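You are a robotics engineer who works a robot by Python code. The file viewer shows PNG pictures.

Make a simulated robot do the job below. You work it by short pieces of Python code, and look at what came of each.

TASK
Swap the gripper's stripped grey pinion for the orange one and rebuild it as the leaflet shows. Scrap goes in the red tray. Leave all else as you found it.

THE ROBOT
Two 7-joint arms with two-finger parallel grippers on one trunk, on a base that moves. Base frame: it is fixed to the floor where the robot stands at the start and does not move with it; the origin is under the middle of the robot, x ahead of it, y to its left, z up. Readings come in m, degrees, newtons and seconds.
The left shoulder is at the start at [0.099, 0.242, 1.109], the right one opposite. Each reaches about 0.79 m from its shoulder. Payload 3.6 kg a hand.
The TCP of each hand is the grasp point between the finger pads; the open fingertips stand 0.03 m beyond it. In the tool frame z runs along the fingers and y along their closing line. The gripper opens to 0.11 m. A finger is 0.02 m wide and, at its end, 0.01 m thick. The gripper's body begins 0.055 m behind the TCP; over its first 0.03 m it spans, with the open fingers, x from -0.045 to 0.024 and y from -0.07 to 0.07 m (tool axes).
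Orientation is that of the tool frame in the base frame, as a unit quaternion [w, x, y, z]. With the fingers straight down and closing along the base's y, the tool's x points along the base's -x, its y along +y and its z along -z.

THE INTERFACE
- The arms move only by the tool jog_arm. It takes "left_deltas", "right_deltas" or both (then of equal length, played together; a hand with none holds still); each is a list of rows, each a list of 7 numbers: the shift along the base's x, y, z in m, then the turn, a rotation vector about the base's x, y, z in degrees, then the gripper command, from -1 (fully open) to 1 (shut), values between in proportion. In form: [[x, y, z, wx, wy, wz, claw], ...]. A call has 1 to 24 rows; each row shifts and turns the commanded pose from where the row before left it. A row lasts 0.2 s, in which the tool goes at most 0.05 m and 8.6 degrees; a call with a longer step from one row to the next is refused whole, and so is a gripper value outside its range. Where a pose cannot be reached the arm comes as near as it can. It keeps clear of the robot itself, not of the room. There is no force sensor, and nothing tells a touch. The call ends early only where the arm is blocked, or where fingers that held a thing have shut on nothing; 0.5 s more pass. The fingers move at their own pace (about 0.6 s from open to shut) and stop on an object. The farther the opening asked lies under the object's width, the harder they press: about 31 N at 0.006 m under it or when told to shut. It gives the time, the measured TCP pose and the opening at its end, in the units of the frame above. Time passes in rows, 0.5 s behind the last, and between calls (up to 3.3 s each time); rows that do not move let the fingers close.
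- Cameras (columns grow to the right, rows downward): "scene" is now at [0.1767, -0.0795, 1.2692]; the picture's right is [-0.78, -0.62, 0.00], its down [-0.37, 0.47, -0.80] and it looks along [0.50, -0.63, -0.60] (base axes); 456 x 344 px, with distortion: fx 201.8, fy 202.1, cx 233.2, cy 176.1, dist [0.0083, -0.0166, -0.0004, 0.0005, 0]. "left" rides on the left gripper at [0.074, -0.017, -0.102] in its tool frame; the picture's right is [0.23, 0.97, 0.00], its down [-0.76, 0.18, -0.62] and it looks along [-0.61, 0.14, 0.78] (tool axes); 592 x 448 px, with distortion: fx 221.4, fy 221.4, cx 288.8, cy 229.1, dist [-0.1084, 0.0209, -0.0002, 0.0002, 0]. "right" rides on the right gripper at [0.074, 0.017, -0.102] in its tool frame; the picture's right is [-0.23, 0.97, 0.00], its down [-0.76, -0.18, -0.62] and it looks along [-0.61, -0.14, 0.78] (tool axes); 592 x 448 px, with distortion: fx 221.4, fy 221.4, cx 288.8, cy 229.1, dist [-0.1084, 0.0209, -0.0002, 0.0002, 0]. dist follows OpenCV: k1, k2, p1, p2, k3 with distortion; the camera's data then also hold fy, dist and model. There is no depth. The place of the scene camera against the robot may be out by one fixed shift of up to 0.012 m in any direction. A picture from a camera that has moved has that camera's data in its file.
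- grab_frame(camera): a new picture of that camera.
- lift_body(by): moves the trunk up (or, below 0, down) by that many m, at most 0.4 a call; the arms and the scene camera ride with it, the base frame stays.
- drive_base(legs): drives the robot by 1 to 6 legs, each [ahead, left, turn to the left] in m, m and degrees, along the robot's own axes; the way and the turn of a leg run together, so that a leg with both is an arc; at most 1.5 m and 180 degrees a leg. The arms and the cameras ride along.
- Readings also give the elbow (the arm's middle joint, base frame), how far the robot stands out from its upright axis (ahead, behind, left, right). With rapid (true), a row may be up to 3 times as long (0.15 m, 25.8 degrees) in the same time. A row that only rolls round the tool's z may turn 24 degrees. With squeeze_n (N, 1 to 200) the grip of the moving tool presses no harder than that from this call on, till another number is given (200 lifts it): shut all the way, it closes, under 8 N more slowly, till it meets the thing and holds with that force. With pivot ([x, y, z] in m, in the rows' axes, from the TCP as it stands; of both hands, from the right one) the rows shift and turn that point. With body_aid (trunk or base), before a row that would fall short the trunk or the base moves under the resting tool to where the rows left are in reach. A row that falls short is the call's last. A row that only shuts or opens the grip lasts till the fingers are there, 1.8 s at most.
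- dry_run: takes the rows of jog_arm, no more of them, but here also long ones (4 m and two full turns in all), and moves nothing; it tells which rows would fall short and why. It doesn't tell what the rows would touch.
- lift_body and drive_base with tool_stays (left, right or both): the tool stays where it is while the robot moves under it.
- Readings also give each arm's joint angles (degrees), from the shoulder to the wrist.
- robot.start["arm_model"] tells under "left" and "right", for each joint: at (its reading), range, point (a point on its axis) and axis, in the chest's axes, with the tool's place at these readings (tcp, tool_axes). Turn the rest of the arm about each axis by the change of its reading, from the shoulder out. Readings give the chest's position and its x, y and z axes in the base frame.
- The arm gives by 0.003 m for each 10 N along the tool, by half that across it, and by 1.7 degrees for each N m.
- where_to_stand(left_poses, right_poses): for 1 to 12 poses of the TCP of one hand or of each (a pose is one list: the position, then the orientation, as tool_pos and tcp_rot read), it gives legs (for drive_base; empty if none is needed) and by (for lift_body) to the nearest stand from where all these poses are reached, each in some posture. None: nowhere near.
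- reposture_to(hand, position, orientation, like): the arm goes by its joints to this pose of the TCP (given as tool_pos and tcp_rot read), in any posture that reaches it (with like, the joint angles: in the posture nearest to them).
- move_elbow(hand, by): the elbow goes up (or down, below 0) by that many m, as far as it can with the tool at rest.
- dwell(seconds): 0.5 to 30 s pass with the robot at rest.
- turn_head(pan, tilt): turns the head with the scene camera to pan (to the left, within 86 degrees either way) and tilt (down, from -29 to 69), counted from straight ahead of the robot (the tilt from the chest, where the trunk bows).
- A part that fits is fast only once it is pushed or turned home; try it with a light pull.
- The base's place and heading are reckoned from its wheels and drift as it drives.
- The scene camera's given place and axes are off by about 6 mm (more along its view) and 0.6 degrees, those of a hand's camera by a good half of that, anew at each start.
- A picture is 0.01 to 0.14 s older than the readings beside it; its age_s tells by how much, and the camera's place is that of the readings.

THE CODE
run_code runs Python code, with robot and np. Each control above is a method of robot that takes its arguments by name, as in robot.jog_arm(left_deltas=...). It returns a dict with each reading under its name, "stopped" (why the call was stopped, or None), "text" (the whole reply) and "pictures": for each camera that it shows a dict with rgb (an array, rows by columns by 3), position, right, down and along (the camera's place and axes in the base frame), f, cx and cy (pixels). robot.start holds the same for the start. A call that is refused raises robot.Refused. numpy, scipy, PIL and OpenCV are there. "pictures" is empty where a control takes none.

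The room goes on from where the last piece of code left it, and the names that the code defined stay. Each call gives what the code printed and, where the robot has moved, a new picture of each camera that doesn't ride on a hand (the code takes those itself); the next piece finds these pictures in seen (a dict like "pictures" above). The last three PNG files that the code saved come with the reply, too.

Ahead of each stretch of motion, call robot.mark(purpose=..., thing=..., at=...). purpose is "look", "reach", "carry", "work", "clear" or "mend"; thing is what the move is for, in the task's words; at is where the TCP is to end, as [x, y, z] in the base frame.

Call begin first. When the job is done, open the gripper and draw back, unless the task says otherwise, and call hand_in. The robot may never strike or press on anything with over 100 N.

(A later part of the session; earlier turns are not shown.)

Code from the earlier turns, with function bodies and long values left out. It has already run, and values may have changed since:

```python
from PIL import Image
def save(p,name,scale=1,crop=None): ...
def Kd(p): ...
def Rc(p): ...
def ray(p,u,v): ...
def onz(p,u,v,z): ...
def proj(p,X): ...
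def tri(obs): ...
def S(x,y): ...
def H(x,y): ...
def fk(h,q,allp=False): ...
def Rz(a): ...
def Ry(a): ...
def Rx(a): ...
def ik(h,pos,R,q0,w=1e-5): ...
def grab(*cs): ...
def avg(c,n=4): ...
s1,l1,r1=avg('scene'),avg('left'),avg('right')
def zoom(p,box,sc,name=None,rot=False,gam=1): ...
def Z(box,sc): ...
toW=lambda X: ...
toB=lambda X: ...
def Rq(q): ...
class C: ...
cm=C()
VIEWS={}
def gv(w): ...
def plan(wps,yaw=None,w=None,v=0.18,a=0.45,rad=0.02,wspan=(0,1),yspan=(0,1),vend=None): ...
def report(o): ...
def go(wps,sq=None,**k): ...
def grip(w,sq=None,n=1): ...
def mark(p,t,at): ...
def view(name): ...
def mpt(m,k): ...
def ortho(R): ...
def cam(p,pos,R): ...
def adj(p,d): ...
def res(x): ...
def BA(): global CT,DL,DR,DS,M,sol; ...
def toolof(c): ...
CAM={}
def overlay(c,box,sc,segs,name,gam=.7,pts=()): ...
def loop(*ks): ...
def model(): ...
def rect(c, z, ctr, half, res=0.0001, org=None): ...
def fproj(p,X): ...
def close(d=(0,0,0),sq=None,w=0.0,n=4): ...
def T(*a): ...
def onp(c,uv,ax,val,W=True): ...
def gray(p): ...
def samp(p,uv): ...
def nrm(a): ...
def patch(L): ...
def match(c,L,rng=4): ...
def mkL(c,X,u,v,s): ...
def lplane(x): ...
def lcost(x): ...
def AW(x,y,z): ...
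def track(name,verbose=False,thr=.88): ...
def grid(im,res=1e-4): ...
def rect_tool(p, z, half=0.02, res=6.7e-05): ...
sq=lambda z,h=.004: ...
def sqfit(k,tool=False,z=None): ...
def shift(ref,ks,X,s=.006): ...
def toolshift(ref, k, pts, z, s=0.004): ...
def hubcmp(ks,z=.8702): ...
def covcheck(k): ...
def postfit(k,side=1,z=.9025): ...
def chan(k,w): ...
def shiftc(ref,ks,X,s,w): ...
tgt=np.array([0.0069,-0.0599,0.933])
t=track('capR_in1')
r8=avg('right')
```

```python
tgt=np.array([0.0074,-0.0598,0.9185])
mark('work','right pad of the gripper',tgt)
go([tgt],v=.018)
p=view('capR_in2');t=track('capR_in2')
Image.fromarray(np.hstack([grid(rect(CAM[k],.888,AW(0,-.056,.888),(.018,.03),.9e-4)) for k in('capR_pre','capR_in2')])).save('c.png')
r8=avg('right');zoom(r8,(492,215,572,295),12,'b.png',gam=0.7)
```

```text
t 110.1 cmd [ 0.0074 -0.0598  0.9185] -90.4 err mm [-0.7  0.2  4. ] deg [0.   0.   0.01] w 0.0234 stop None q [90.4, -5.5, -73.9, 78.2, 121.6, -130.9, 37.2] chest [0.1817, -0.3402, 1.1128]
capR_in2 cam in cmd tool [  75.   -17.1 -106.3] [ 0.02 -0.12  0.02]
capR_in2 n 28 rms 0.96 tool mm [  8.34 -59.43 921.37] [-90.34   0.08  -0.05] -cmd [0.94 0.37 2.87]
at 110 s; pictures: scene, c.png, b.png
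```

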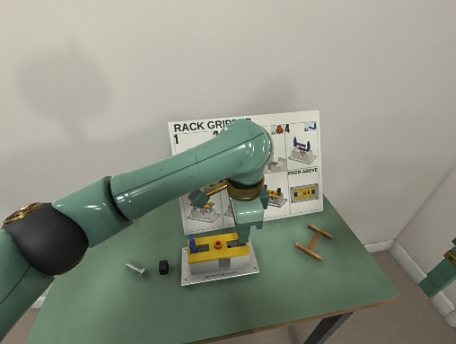

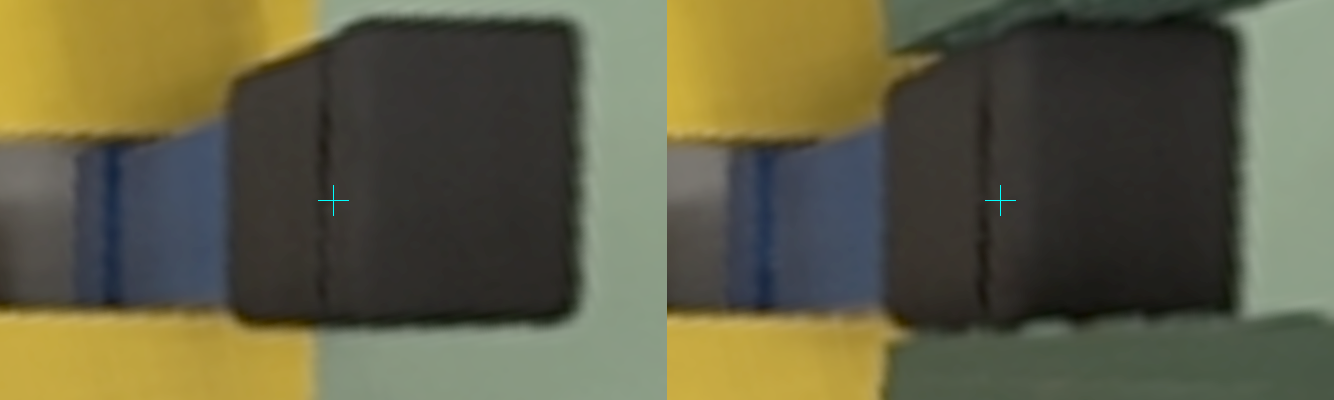

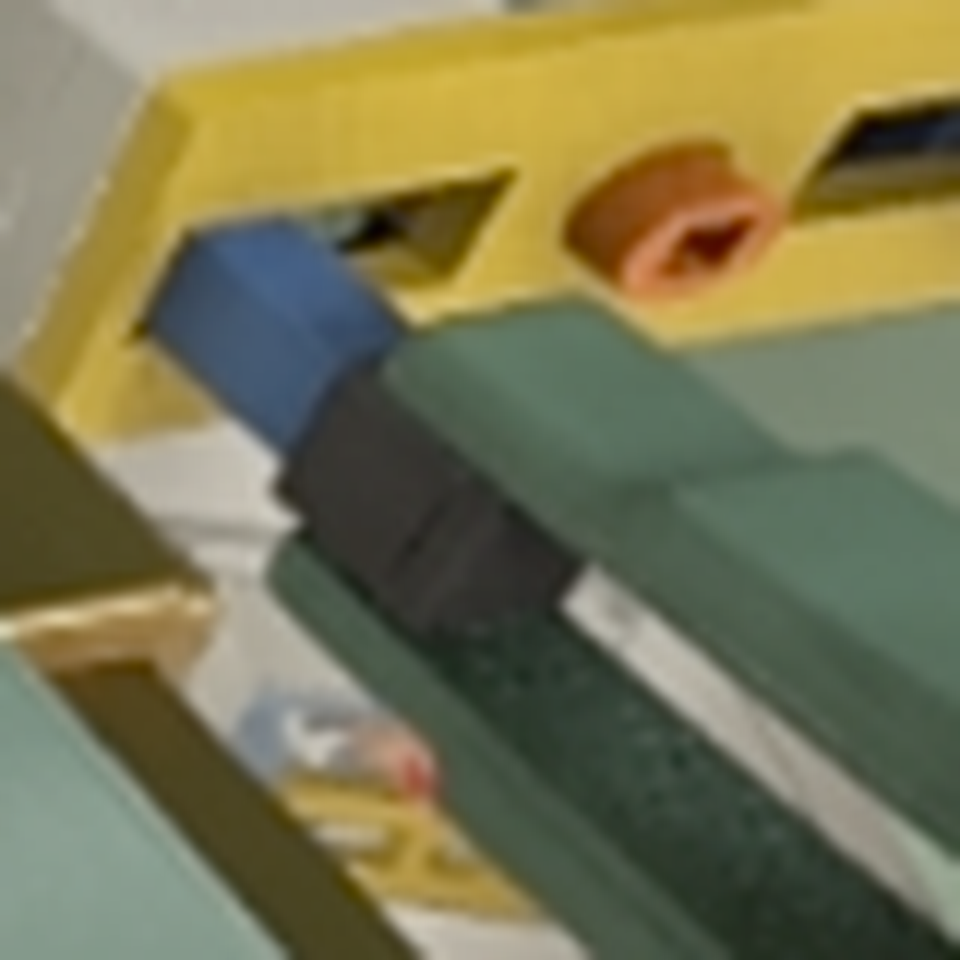

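```python
tgt=np.array([0.0074,-0.0601,0.9243])
mark('work','right pad of the gripper',tgt)
go([tgt],v=.012)
p=view('capR_pull');t=track('capR_pull')
Image.fromarray(np.vstack([grid(rect(CAM[k],.851,AW(0,-.045,.888),(.015,.03),.5e-4)) for k in('capR_in2','capR_pull')])).save('c.png')
r9=avg('right');Image.fromarray(np.hstack([zoom(q,(492,215,552,275),11,gam=.7) for q in(r8,r9)])).save('b.png')
```

```text
t 111.4 cmd [ 0.0074 -0.0601  0.9243] -90.4 err mm [ 0.4 -0.5 -0.9] deg [0.   0.   0.01] w 0.0234 stop None q [90.8, -5.4, -74.0, 78.4, 122.0, -130.9, 37.4] chest [0.182, -0.3405, 1.1126]
capR_pull cam in cmd tool [  75.8  -16.5 -101.9] [ 0.03 -0.02  0.02]
capR_pull n 29 rms 0.96 tool mm [  8.32 -59.33 923.29] [-90.34   0.1   -0.07] -cmd [ 0.92  0.77 -1.01]
at 111 s; pictures: scene, c.png, b.png
```

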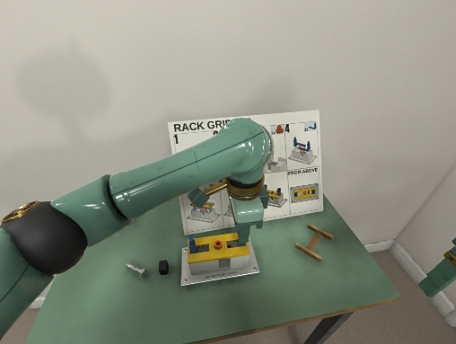

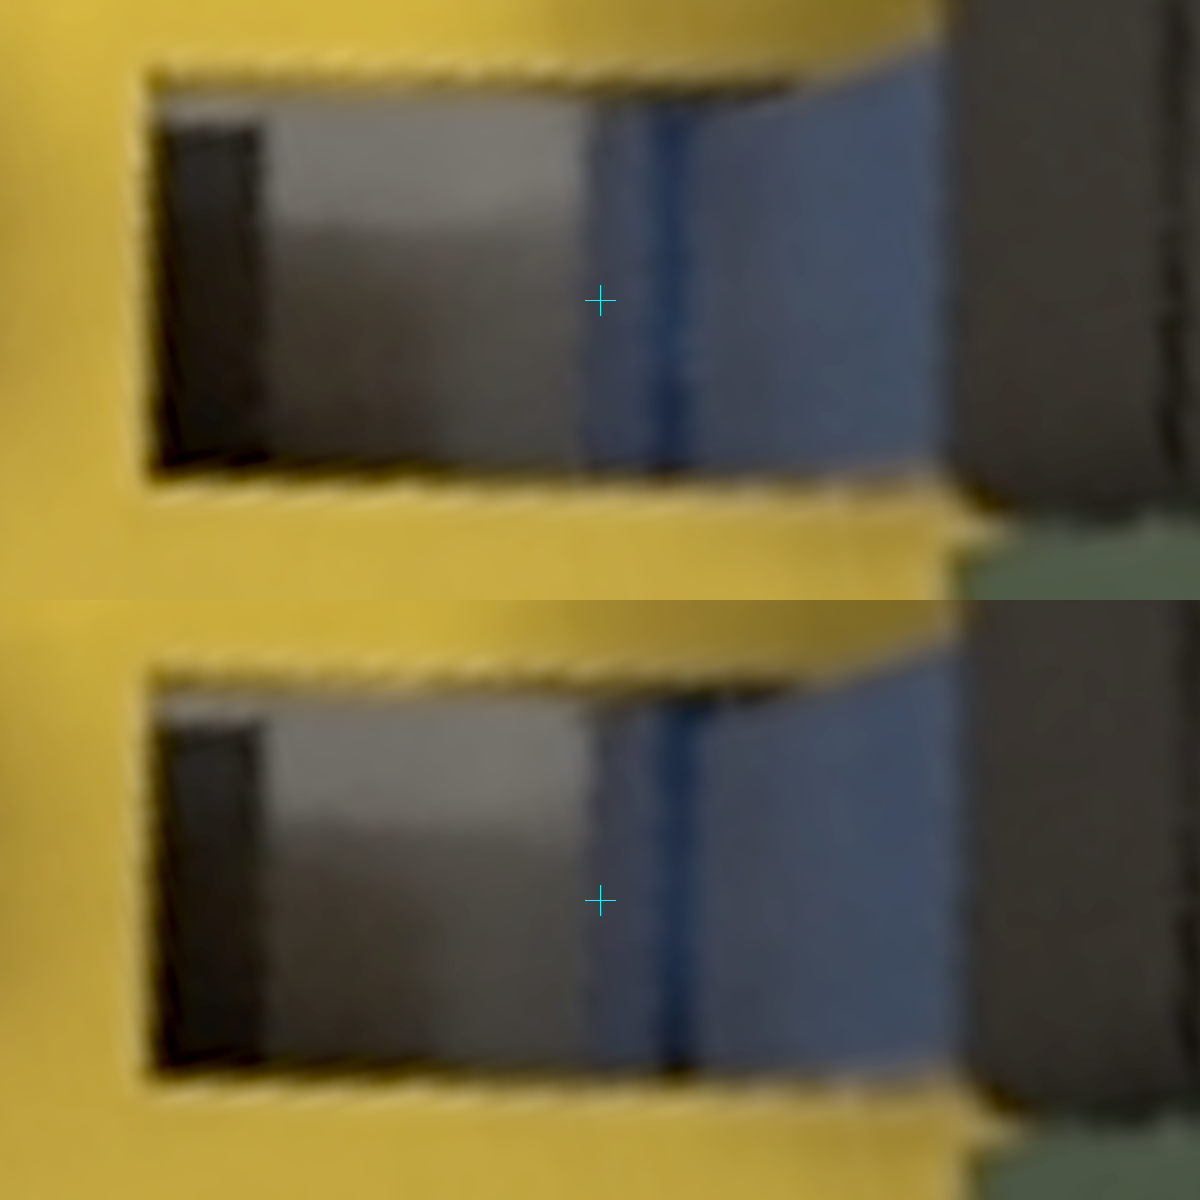

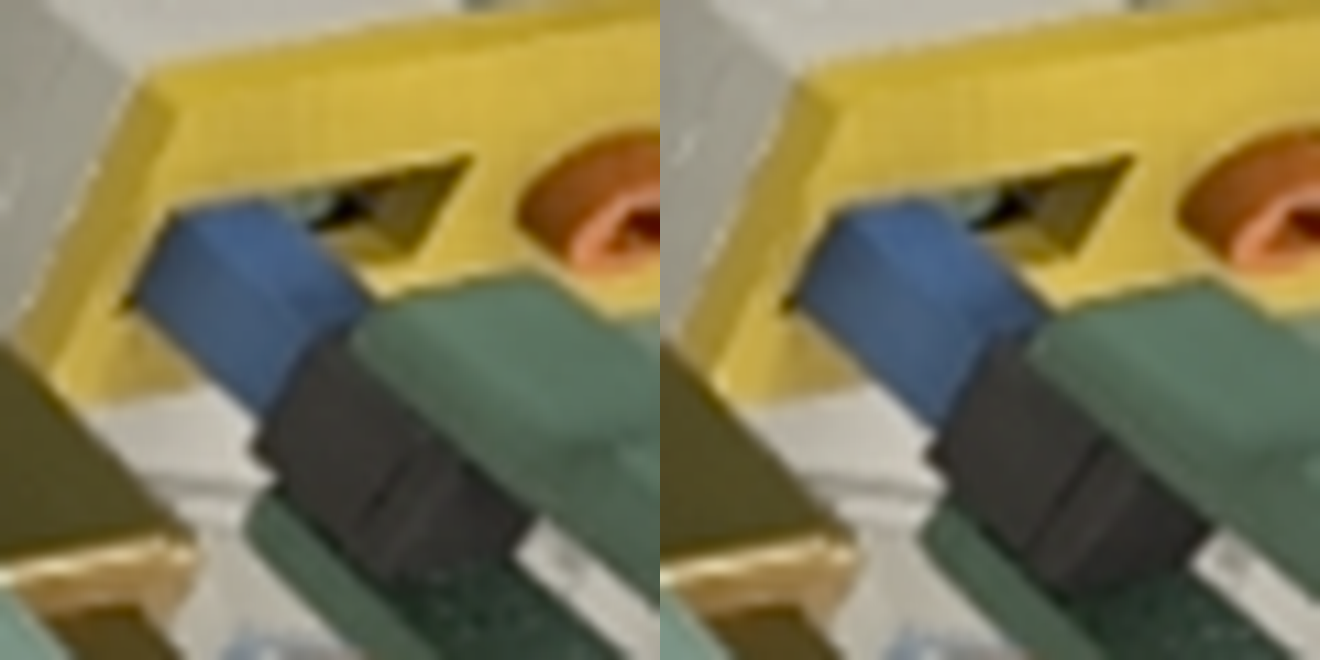

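```python
def prof(k,z):
    xs=np.linspace(.05,0,501);out=[]
    for y in np.linspace(-.005,.005,11):
        out.append(samp(VIEWS[k],fproj(CT,np.c_[xs,np.full(501,y),np.full(501,z)])))
    return xs,np.mean(out,0)
def lag(a,b,i0,i1):
    sc=[np.corrcoef(np.diff(a[i0:i1]),np.diff(b[i0+d:i1+d]))[0,1] for d in range(-15,16)];return (np.argmax(sc)-15)*.1,round(max(sc),2)
xs,a=prof('capR_in2',.0704);xs,b=prof('capR_pull',.0704)
print('slot edge',lag(a,b,130,190),'servo edge',lag(a,b,190,250),'rack foot',lag(a,b,350,450))
print(a[::10].round(0));print(b[::10].round(0))
Image.fromarray(np.hstack([zoom(VIEWS[k],(265,110,325,190),11,gam=.6) for k in('capR_in2','capR_pull')])).save('a.png')
print(shift('capR_pre',['capR_ab2','capR_in2','capR_pull'],AW(.0095,-.02,.8609),.004),shift('capR_pre',['capR_ab2','capR_in2','capR_pull'],AW(-.0095,-.02,.8609),.004))
```

```text
slot edge (np.float64(-0.30000000000000004), np.float64(1.0)) servo edge (np.float64(-0.4), np.float64(1.0)) rack foot (np.float64(-0.30000000000000004), np.float64(0.99))
[ 54.  55.  61.  63.  88. 115. 114. 113. 112. 109. 112. 116. 121. 125. 129. 132. 135. 138. 114.  37.   8.   9.  10.  11.  16.  31.  36.  38.  38.
  39.  41.  42.  44.  47.  49.  51.  51.  52.  52.  51.  45.  38.  37.  36.  30.  28.  36.  40.  40.  41.  43.]
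[ 50.  52.  56.  58.  89. 108. 107. 107. 106. 105. 108. 111. 115. 119. 123. 126. 129. 129.  83.  18.   7.   8.   9.  11.  21.  33.  35.  35.  36.
  38.  39.  40.  43.  45.  47.  48.  48.  47.  47.  45.  39.  34.  34.  31.  25.  27.  35.  38.  39.  40.  42.]
[('capR_ab2', [-0.03, -0.12], 0.99), ('capR_in2', [-0.06, -0.1], 1.0), ('capR_pull', [0.0, -0.12], 0.99)] [('capR_ab2', [-0.02, -0.08], 1.0), ('capR_in2', [-0.13, -0.14], 1.0), ('capR_pull', [-0.12, -0.16], 1.0)]
at 111 s; pictures: a.png
```

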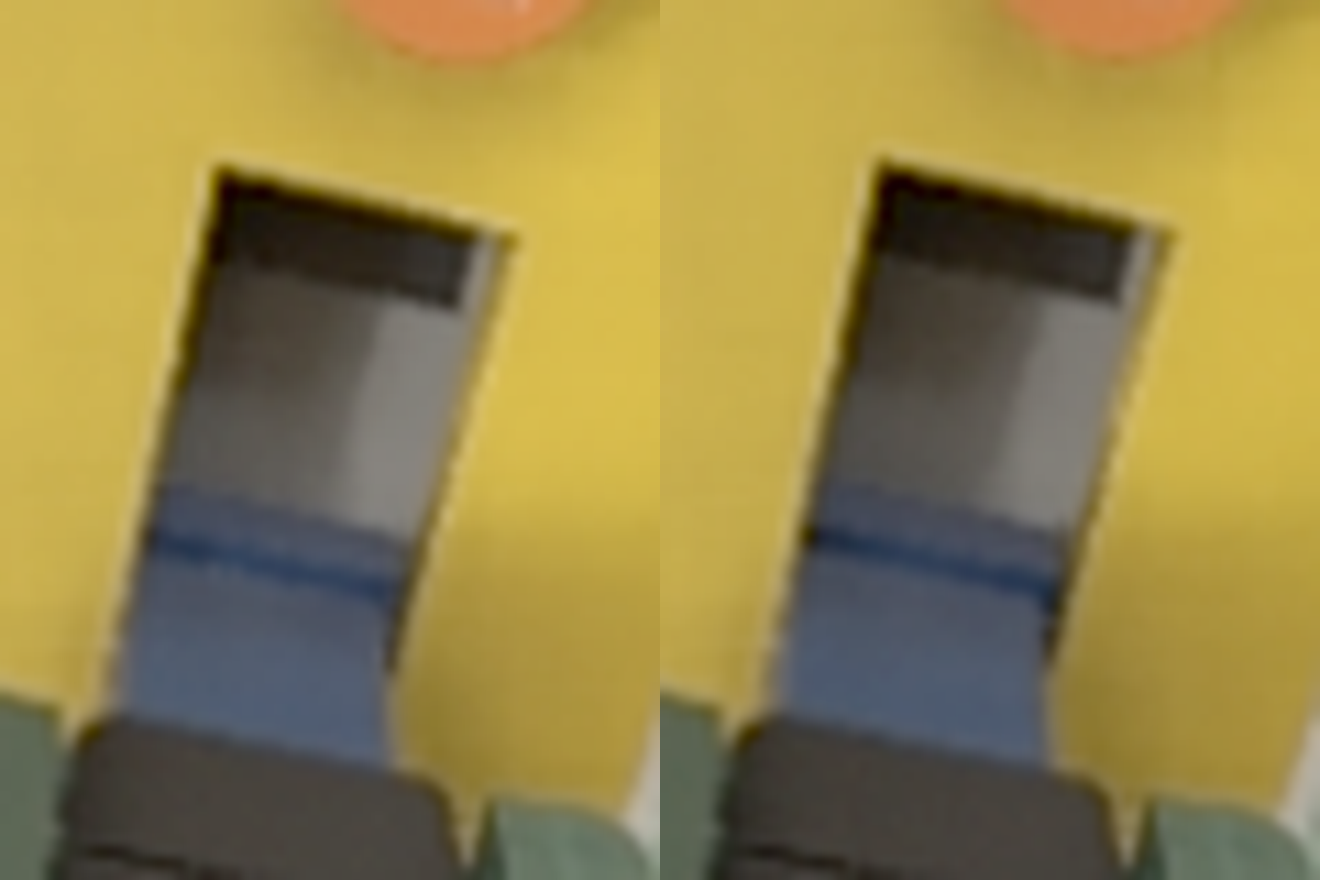

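```python
tgt=np.array([0.0074,-0.0601,0.9255])
mark('work','right pad of the gripper',tgt)
go([tgt],v=.005)
p=view('capR_pull2');t=track('capR_pull2')
xs,b=prof('capR_pull2',.0704)
print('slot edge',lag(a,b,130,190),'servo edge',lag(a,b,190,250),'rack foot',lag(a,b,350,450),lag(a,b,420,484))
print(shift('capR_pre',['capR_pull2'],AW(.0095,-.02,.8609),.004))
r10=avg('right');Image.fromarray(np.hstack([zoom(q,(492,215,552,275),8,gam=.7) for q in(r8,r9,r10)])).save('b.png')
Image.fromarray(np.hstack([zoom(VIEWS[k],(265,110,325,190),8,gam=.6) for k in('capR_in2','capR_pull','capR_pull2')])).save('a.png')
```

```text
t 112.2 cmd [ 0.0074 -0.0601  0.9255] -90.4 err mm [-0.7  0.7 -0.1] deg [0.   0.   0.01] w 0.0234 stop None q [90.9, -5.4, -74.0, 78.5, 122.2, -130.9, 37.6] chest [0.1821, -0.3404, 1.1126]
capR_pull2 cam in cmd tool [  73.   -16.6 -101.1] [0.17 0.02 0.07]
capR_pull2 n 28 rms 0.9 tool mm [  7.56 -59.93 924.07] [-90.32   0.13  -0.01] -cmd [ 0.16  0.17 -1.43]
slot edge (np.float64(-1.0), np.float64(1.0)) servo edge (np.float64(-1.0), np.float64(1.0)) rack foot (np.float64(-1.0), np.float64(0.99)) (np.float64(-1.0), np.float64(0.99))
[('capR_pull2', [0.01, -0.17], 1.0)]
at 112 s; pictures: scene, b.png, a.png
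```

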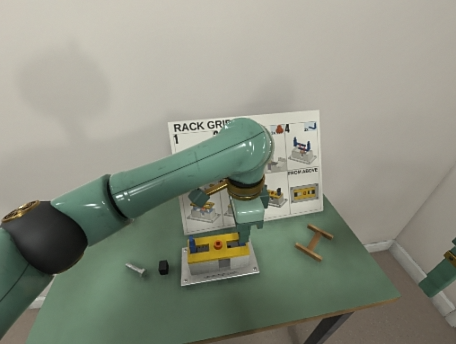

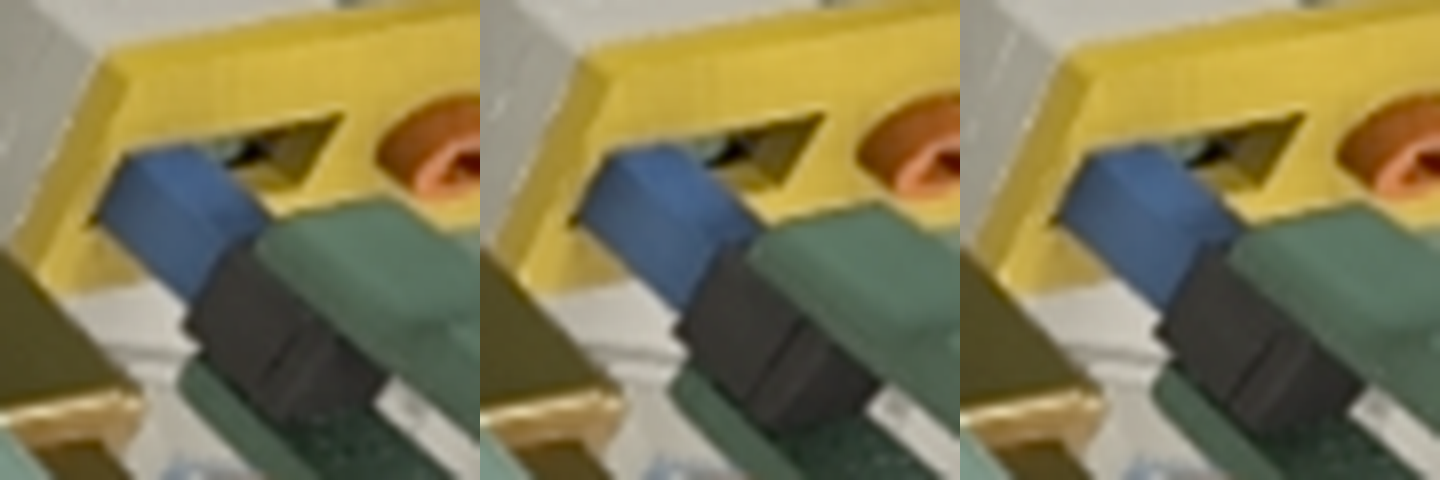

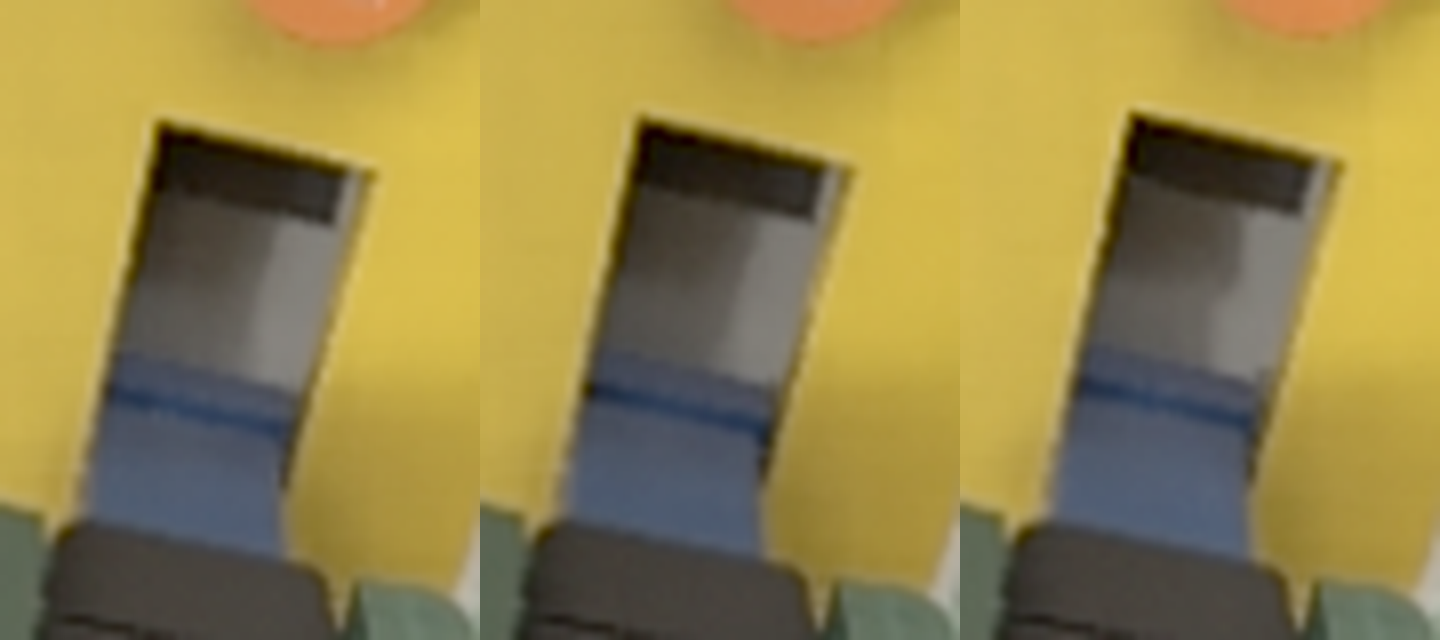

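```python
tgt=np.array([0.008,-0.0602,0.9165])
mark('work','right pad of the gripper',tgt)
go([[0.0078,-0.0602,0.932]],v=.02)
p=view('capR_up2');t=track('capR_up2');r11=avg('right')
go([tgt],v=.018)
p=view('capR_in3');t=track('capR_in3');r12=avg('right')
Image.fromarray(np.hstack([zoom(q,(492,215,552,275),8,gam=.7) for q in(r1,r11,r12)])).save('b.png')
Image.fromarray(np.vstack([np.hstack([grid(rect(CAM[k],.888,AW(0,-.056,.888),(.018,.03),.9e-4)) for k in ks]) for ks in(('capR_pre','capR_in2'),('capR_up2','capR_in3'))])).save('c.png')
Image.fromarray(np.hstack([grid(rect_tool(VIEWS[k],.0135,.02,1.1e-4)) for k in('capR_in2','capR_pull2','capR_up2','capR_in3')])).save('a.png')
```

```text
t 113.1 cmd [ 0.0078 -0.0602  0.932 ] -90.4 err mm [-0.5 -0.2  0. ] deg [0.   0.   0.01] w 0.0234 stop None q [92.0, -5.5, -74.0, 78.3, 123.4, -131.2, 37.9] chest [0.182, -0.3404, 1.1126]
capR_up2 cam in cmd tool [  73.8  -17.6 -101.3] [0.01 0.04 0.01]
capR_up2 n 28 rms 0.9 tool mm [  7.84 -60.22 930.88] [-90.31   0.06   0.01] -cmd [ 0.04 -0.02 -1.12]
t 114.8 cmd [ 0.008  -0.0602  0.9165] -90.4 err mm [-0.2 -0.7  5.7] deg [0.   0.   0.01] w 0.0234 stop None q [90.6, -5.5, -74.2, 78.1, 121.5, -130.4, 36.9] chest [0.1817, -0.3402, 1.1137]
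capR_in3 cam in cmd tool [  74.2  -18.2 -106.9] [-0.04 -0.13 -0.03]
capR_in3 n 28 rms 0.86 tool mm [  8.19 -60.49 921.36] [-90.33  -0.02  -0.08] -cmd [ 0.19 -0.29  4.86]
at 115 s; pictures: scene, b.png, c.png, a.png
```

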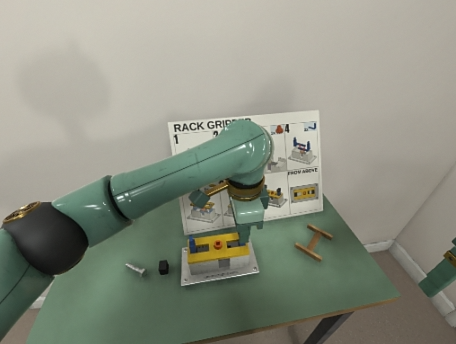

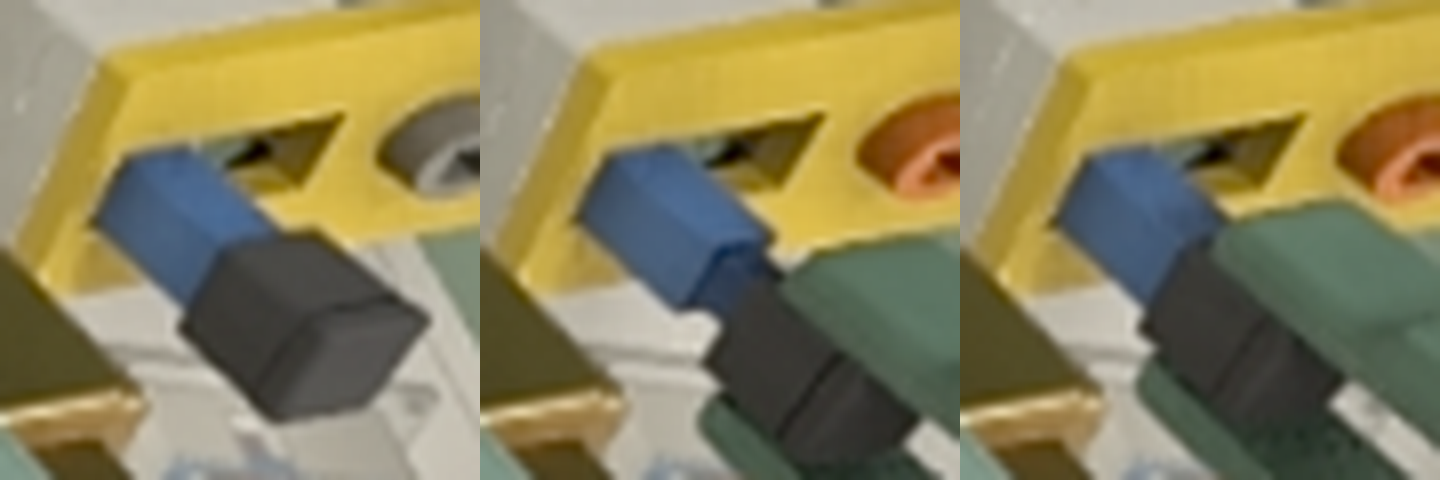

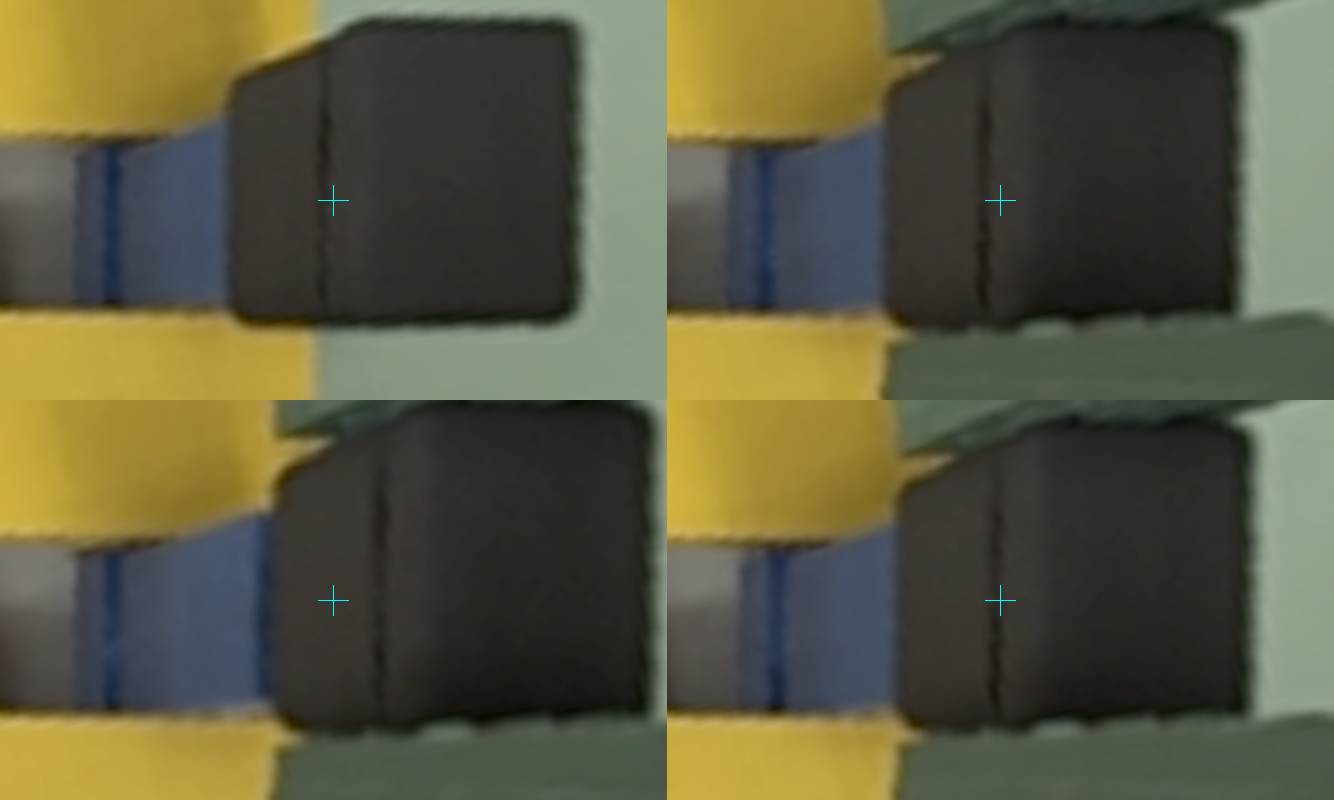

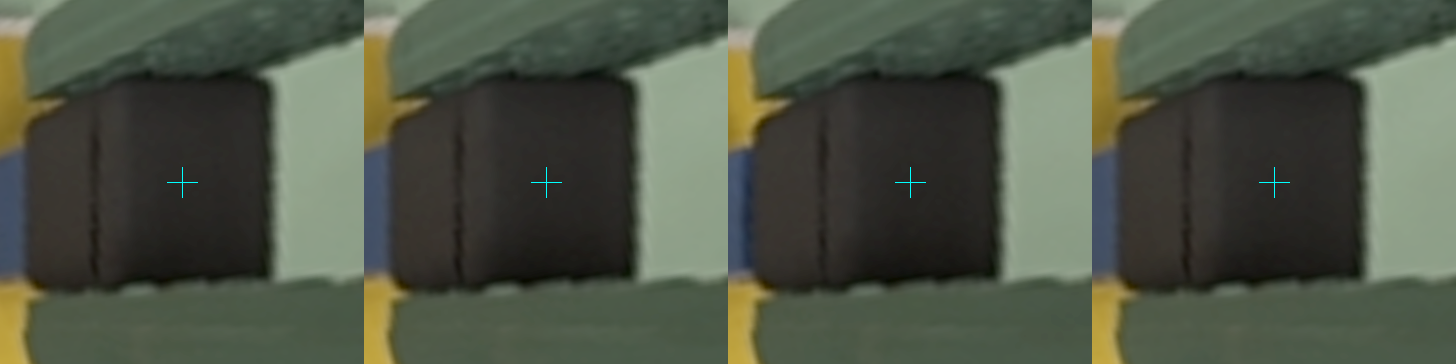

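```python
mark('clear','right pad of the gripper',[0.008,-0.0602,0.9215])
close((0,0,.005),w=0.04)
p=view('capR_rel');t=track('capR_rel');r12=avg('right')
Image.fromarray(np.hstack([grid(rect(CAM[k],.888,AW(0,-.056,.888),(.018,.03),.9e-4)) for k in ('capR_pre','capR_rel')])).save('c.png')
for X in(AW(.011,-.0644,.9084),AW(-.011,-.0644,.9084),AW(-.011,-.0468,.888),AW(.0095,-.02,.8609)): print(shift('capR_pre',['capR_rel'],X,.003))
Image.fromarray(np.hstack([zoom(q,(492,215,552,275),10,gam=.7) for q in(r1,r12)])).save('b.png')
```

```text
t 115.6 cmd [ 0.008  -0.0602  0.9215] -90.4 err mm [1.4 0.2 0.3] deg [0.   0.   0.01] w 0.0406 stop None q [90.6, -5.4, -74.2, 78.0, 121.4, -130.3, 36.7] chest [0.1824, -0.3388, 1.1123]
capR_rel cam in cmd tool [  73.9  -16.4 -101.1] [-0.07 -0.02  0.09]
capR_rel n 27 rms 0.89 tool mm [  9.24 -59.46 920.22] [-90.33   0.03  -0.06] -cmd [ 1.24  0.74 -1.28]
[('capR_rel', [-0.6, -0.05], 1.0)]
[('capR_rel', [-0.55, 0.08], 1.0)]
[('capR_rel', [-0.45, 0.0], 0.98)]
[('capR_rel', [-0.14, -0.07], 0.99)]
at 116 s; pictures: scene, c.png, b.png
```

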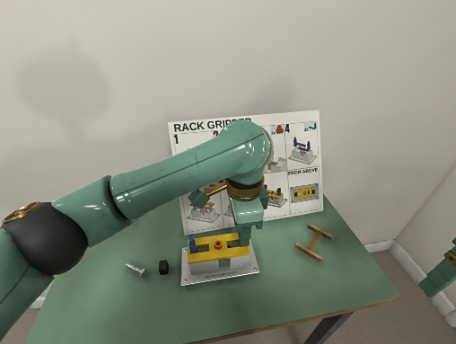

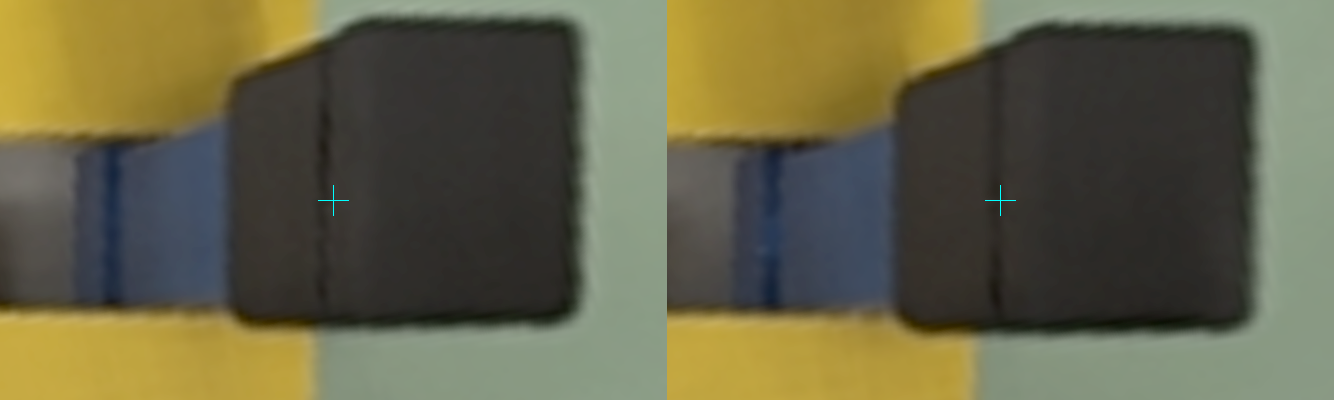

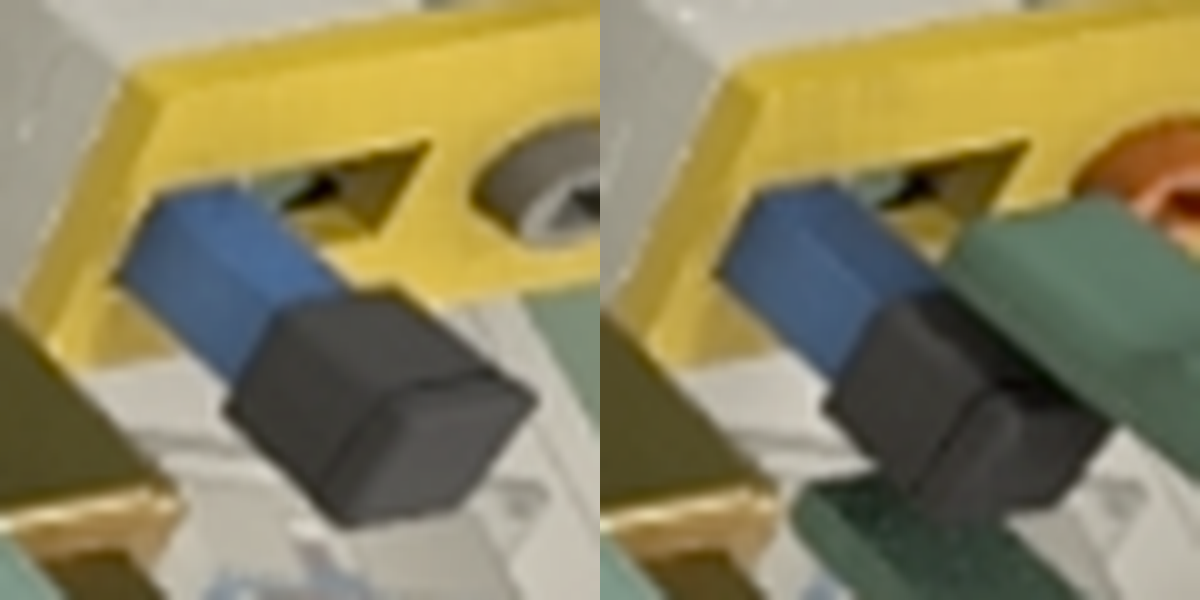

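```python
tgt=np.array([0.0093,0.1243,0.835])
mark('reach','left pad of the gripper',tgt)
go([[0.008,-0.0602,0.958],[0.0093,0.1243,0.958],tgt],rad=.03)
p=view('capL_pre2');track('capL_pre2')
Image.fromarray(np.hstack([grid(rect_tool(VIEWS[k],.0135,.02)) for k in('capL_down','capL_pre2')])).save('c.png')
Image.fromarray(np.hstack([zoom(VIEWS[k],(200,90,420,290),3,gam=.6) for k in('capL_down','capL_pre2')])).save('a.png')
```

```text
t 118.9 cmd [0.0093 0.1243 0.835 ] -90.4 err mm [ 0.5  1.6 -0.3] deg [0.   0.   0.01] w 0.0406 stop None q [71.1, 25.5, -66.3, 104.0, 111.8, -131.4, 26.8] chest [0.1827, -0.3396, 1.113]
capL_pre2 cam in cmd tool [  75.2  -18.3 -100.8] [-0.07 -0.02 -0.  ]
capL_pre2 few landmarks 0 (array([0.0086, 0.1255, 0.8343]), array([-90.4 ,  -0.07,  -0.02]))
at 119 s; pictures: scene, c.png, a.png
```

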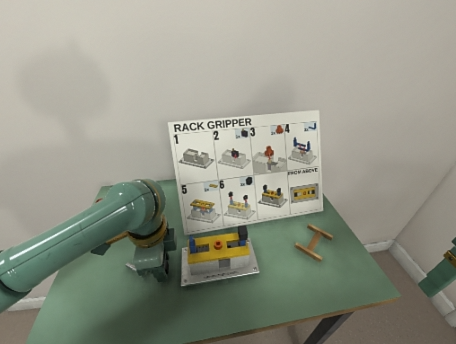

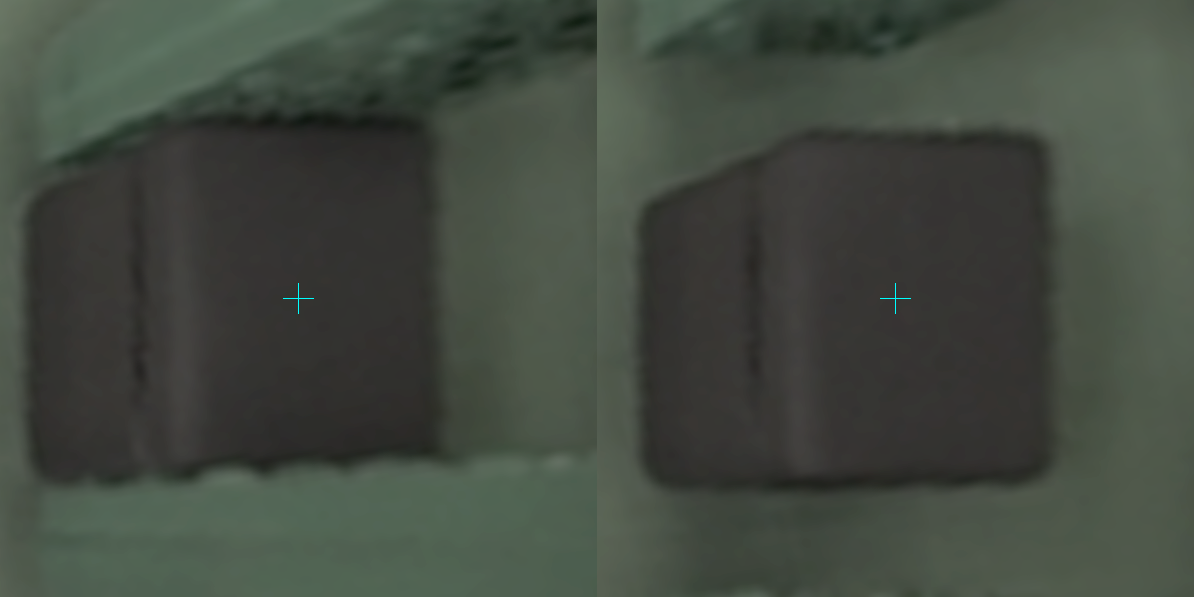

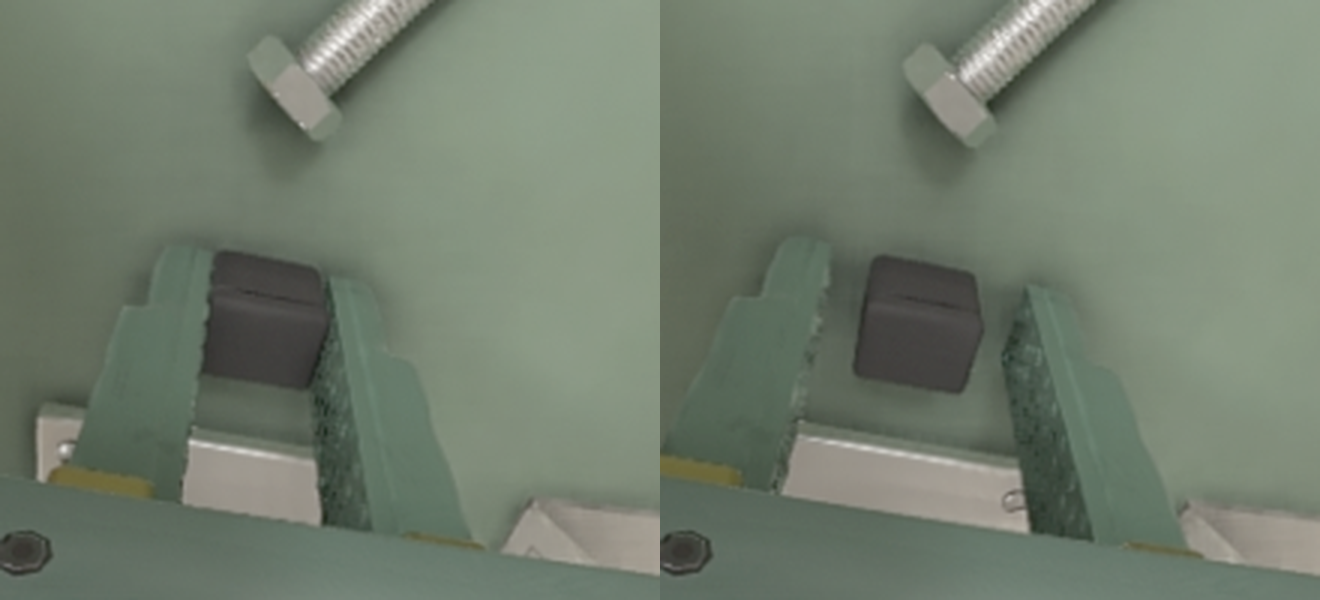

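```python
close((-.0007,-.0011,0))
view('capL_grip2')
tgt=np.array([0.0094,0.0494,0.9425])
mark('carry','left pad of the gripper',tgt)
go([[cm.p[0],cm.p[1],0.958],[0.0094,0.0494,0.958],tgt],rad=.036)
p=view('capL_ab');track('capL_ab')
Image.fromarray(np.hstack([grid(rect_tool(VIEWS[k],.0135,.02,.9e-4)) for k in('capL_up','capL_grip2','capL_ab')])).save('a.png')
Image.fromarray(np.hstack([grid(rect(CAM[k],.888,AW(0,.056,.888),(.018,.02),.67e-4)) for k in('capL_up','capL_ab')])).save('c.png')
```

```text
t 119.6 cmd [0.0086 0.1232 0.835 ] -90.4 err mm [ 0.4  0.8 -1.1] deg [0.   0.   0.01] w 0.0235 stop None q [71.3, 25.3, -66.5, 104.0, 111.9, -131.4, 27.0] chest [0.1828, -0.3395, 1.1129]
capL_grip2 cam in cmd tool [  73.6  -17.7 -100.8] [-0.   -0.07  0.05]
t 121.9 cmd [0.0094 0.0494 0.9425] -90.4 err mm [-1.2  1.1  0.5] deg [0.   0.   0.01] w 0.0235 stop None q [92.0, 14.5, -72.7, 97.8, 130.8, -133.8, 39.6] chest [0.182, -0.3401, 1.1117]
capL_ab cam in cmd tool [  75.3  -17.9 -101.1] [ 0.01 -0.03  0.02]
capL_ab n 27 rms 0.38 tool mm [  9.41  51.29 941.34] [-90.36  -0.04   0.01] -cmd [ 0.01  1.89 -1.16]
at 122 s; pictures: scene, a.png, c.png
```

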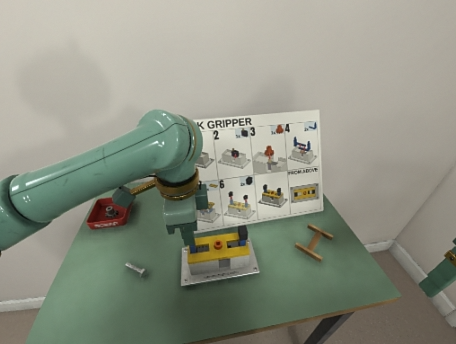

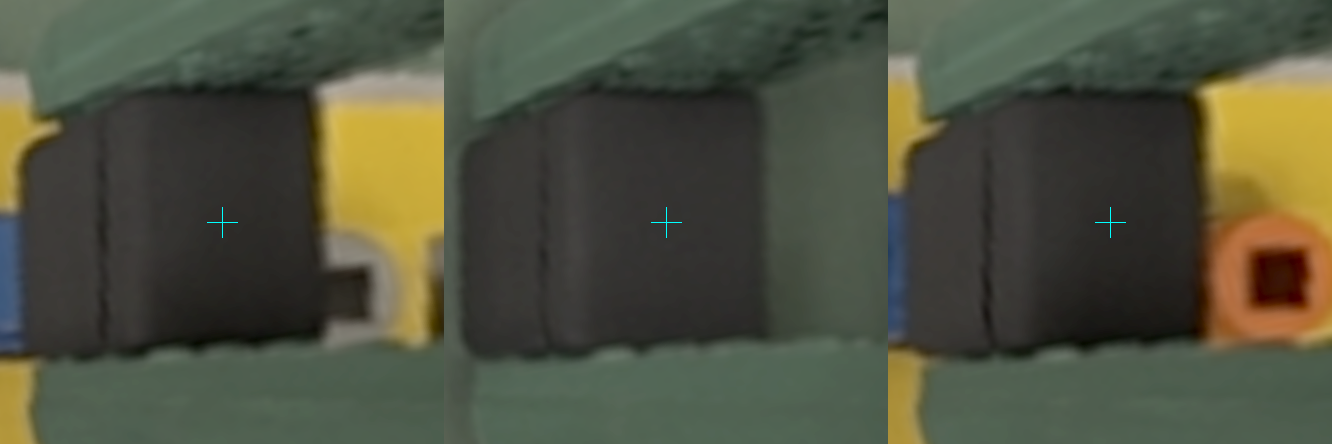

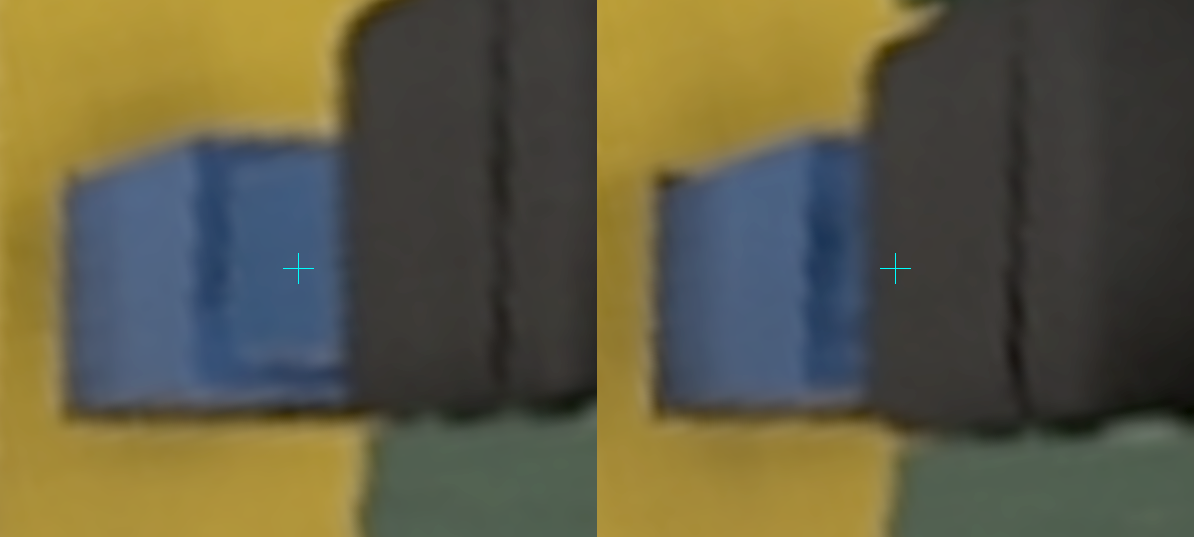

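```python
mark('carry','left pad of the gripper',[0.0096,0.0488,0.932])
go([[0.0096,0.0479,0.9405]],v=.012)
p=view('capL_ab2');t=track('capL_ab2')
e=np.array([0.00965,0.0489])-t[0][:2];print(e)
q=cm.p+[.7*e[0],.7*e[1],-.0006]
go([q,[q[0],q[1],0.9325]],v=.012,rad=.0005)
p=view('capL_in1');t=track('capL_in1')
Image.fromarray(np.hstack([grid(rect(CAM[k],.888,AW(0,.056,.888),(.018,.02),.67e-4)) for k in('capL_ab2','capL_in1')])).save('c.png')
```

```text
t 122.4 cmd [0.0096 0.0479 0.9405] -90.4 err mm [-0.5  1.6 -1.2] deg [0.   0.   0.01] w 0.0235 stop None q [91.8, 14.2, -72.8, 97.4, 130.5, -133.7, 39.5] chest [0.182, -0.3401, 1.1117]
capL_ab2 cam in cmd tool [  76.2  -17.9 -101.4] [ 0.05 -0.03  0.08]
capL_ab2 n 28 rms 0.96 tool mm [  9.89  49.78 939.56] [-90.41  -0.01   0.01] -cmd [ 0.29  1.88 -0.94]
[-0.0002 -0.0009]
t 124.0 cmd [0.0094 0.0473 0.9325] -90.4 err mm [1.1 0.6 1.1] deg [0.   0.   0.01] w 0.0235 stop None q [90.7, 13.8, -72.8, 97.0, 129.0, -133.4, 38.9] chest [0.1819, -0.3399, 1.1117]
capL_in1 cam in cmd tool [  76.   -15.3 -101.6] [-0.09 -0.02 -0.06]
capL_in1 n 29 rms 0.59 tool mm [ 10.4   47.93 932.17] [-90.35  -0.07  -0.  ] -cmd [ 0.97  0.65 -0.33]
at 124 s; pictures: scene, c.png
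```

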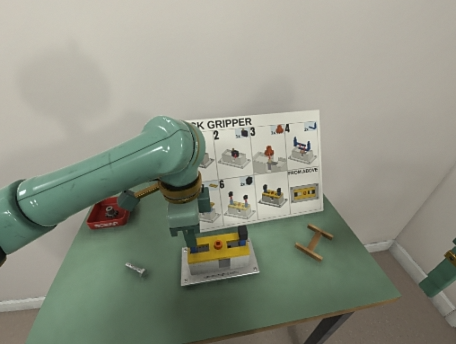

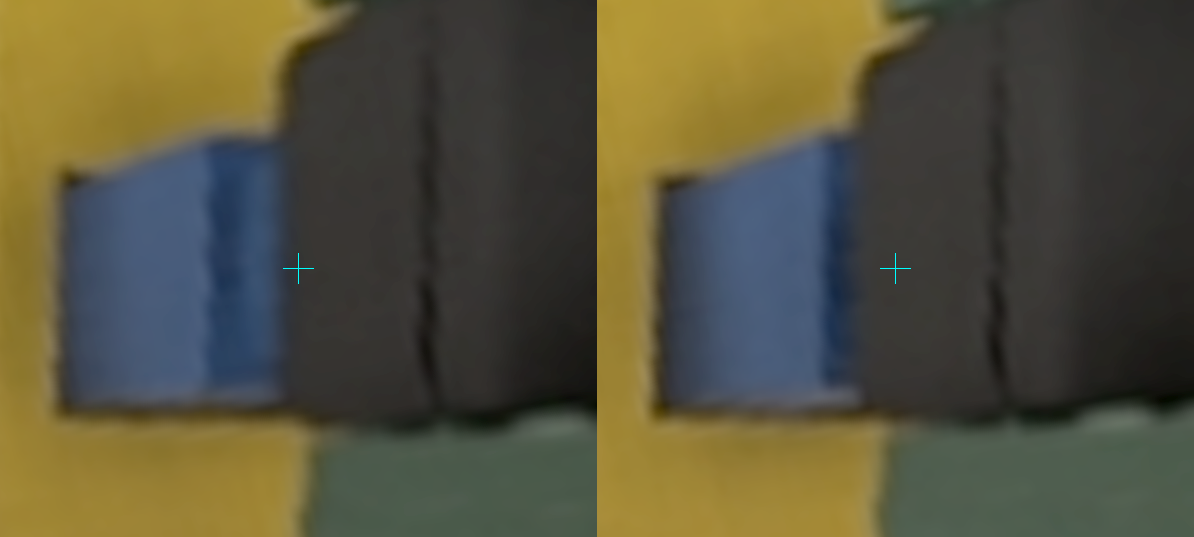

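```python
mark('work','left pad of the gripper',[0.0093,0.0497,0.921])
go([[0.0088,0.0494,0.9255]],v=.012)
p=view('capL_in2');t=track('capL_in2')
Image.fromarray(np.hstack([grid(rect(CAM[k],.888,AW(0,.056,.888),(.018,.02),.67e-4)) for k in('v3','capL_in2')])).save('c.png')
```

```text
t 125.5 cmd [0.0088 0.0494 0.9255] -90.4 err mm [-0.3 -0.4  1.2] deg [0.   0.   0.01] w 0.0235 stop None q [89.8, 14.4, -72.9, 97.9, 127.9, -132.9, 38.7] chest [0.182, -0.34, 1.1117]
capL_in2 cam in cmd tool [  75.1  -17.6 -102.3] [ 0.    0.04 -0.04]
capL_in2 n 28 rms 0.91 tool mm [  8.71  50.21 925.17] [-90.34  -0.     0.03] -cmd [-0.09  0.81 -0.33]
at 125 s; pictures: scene, c.png
```

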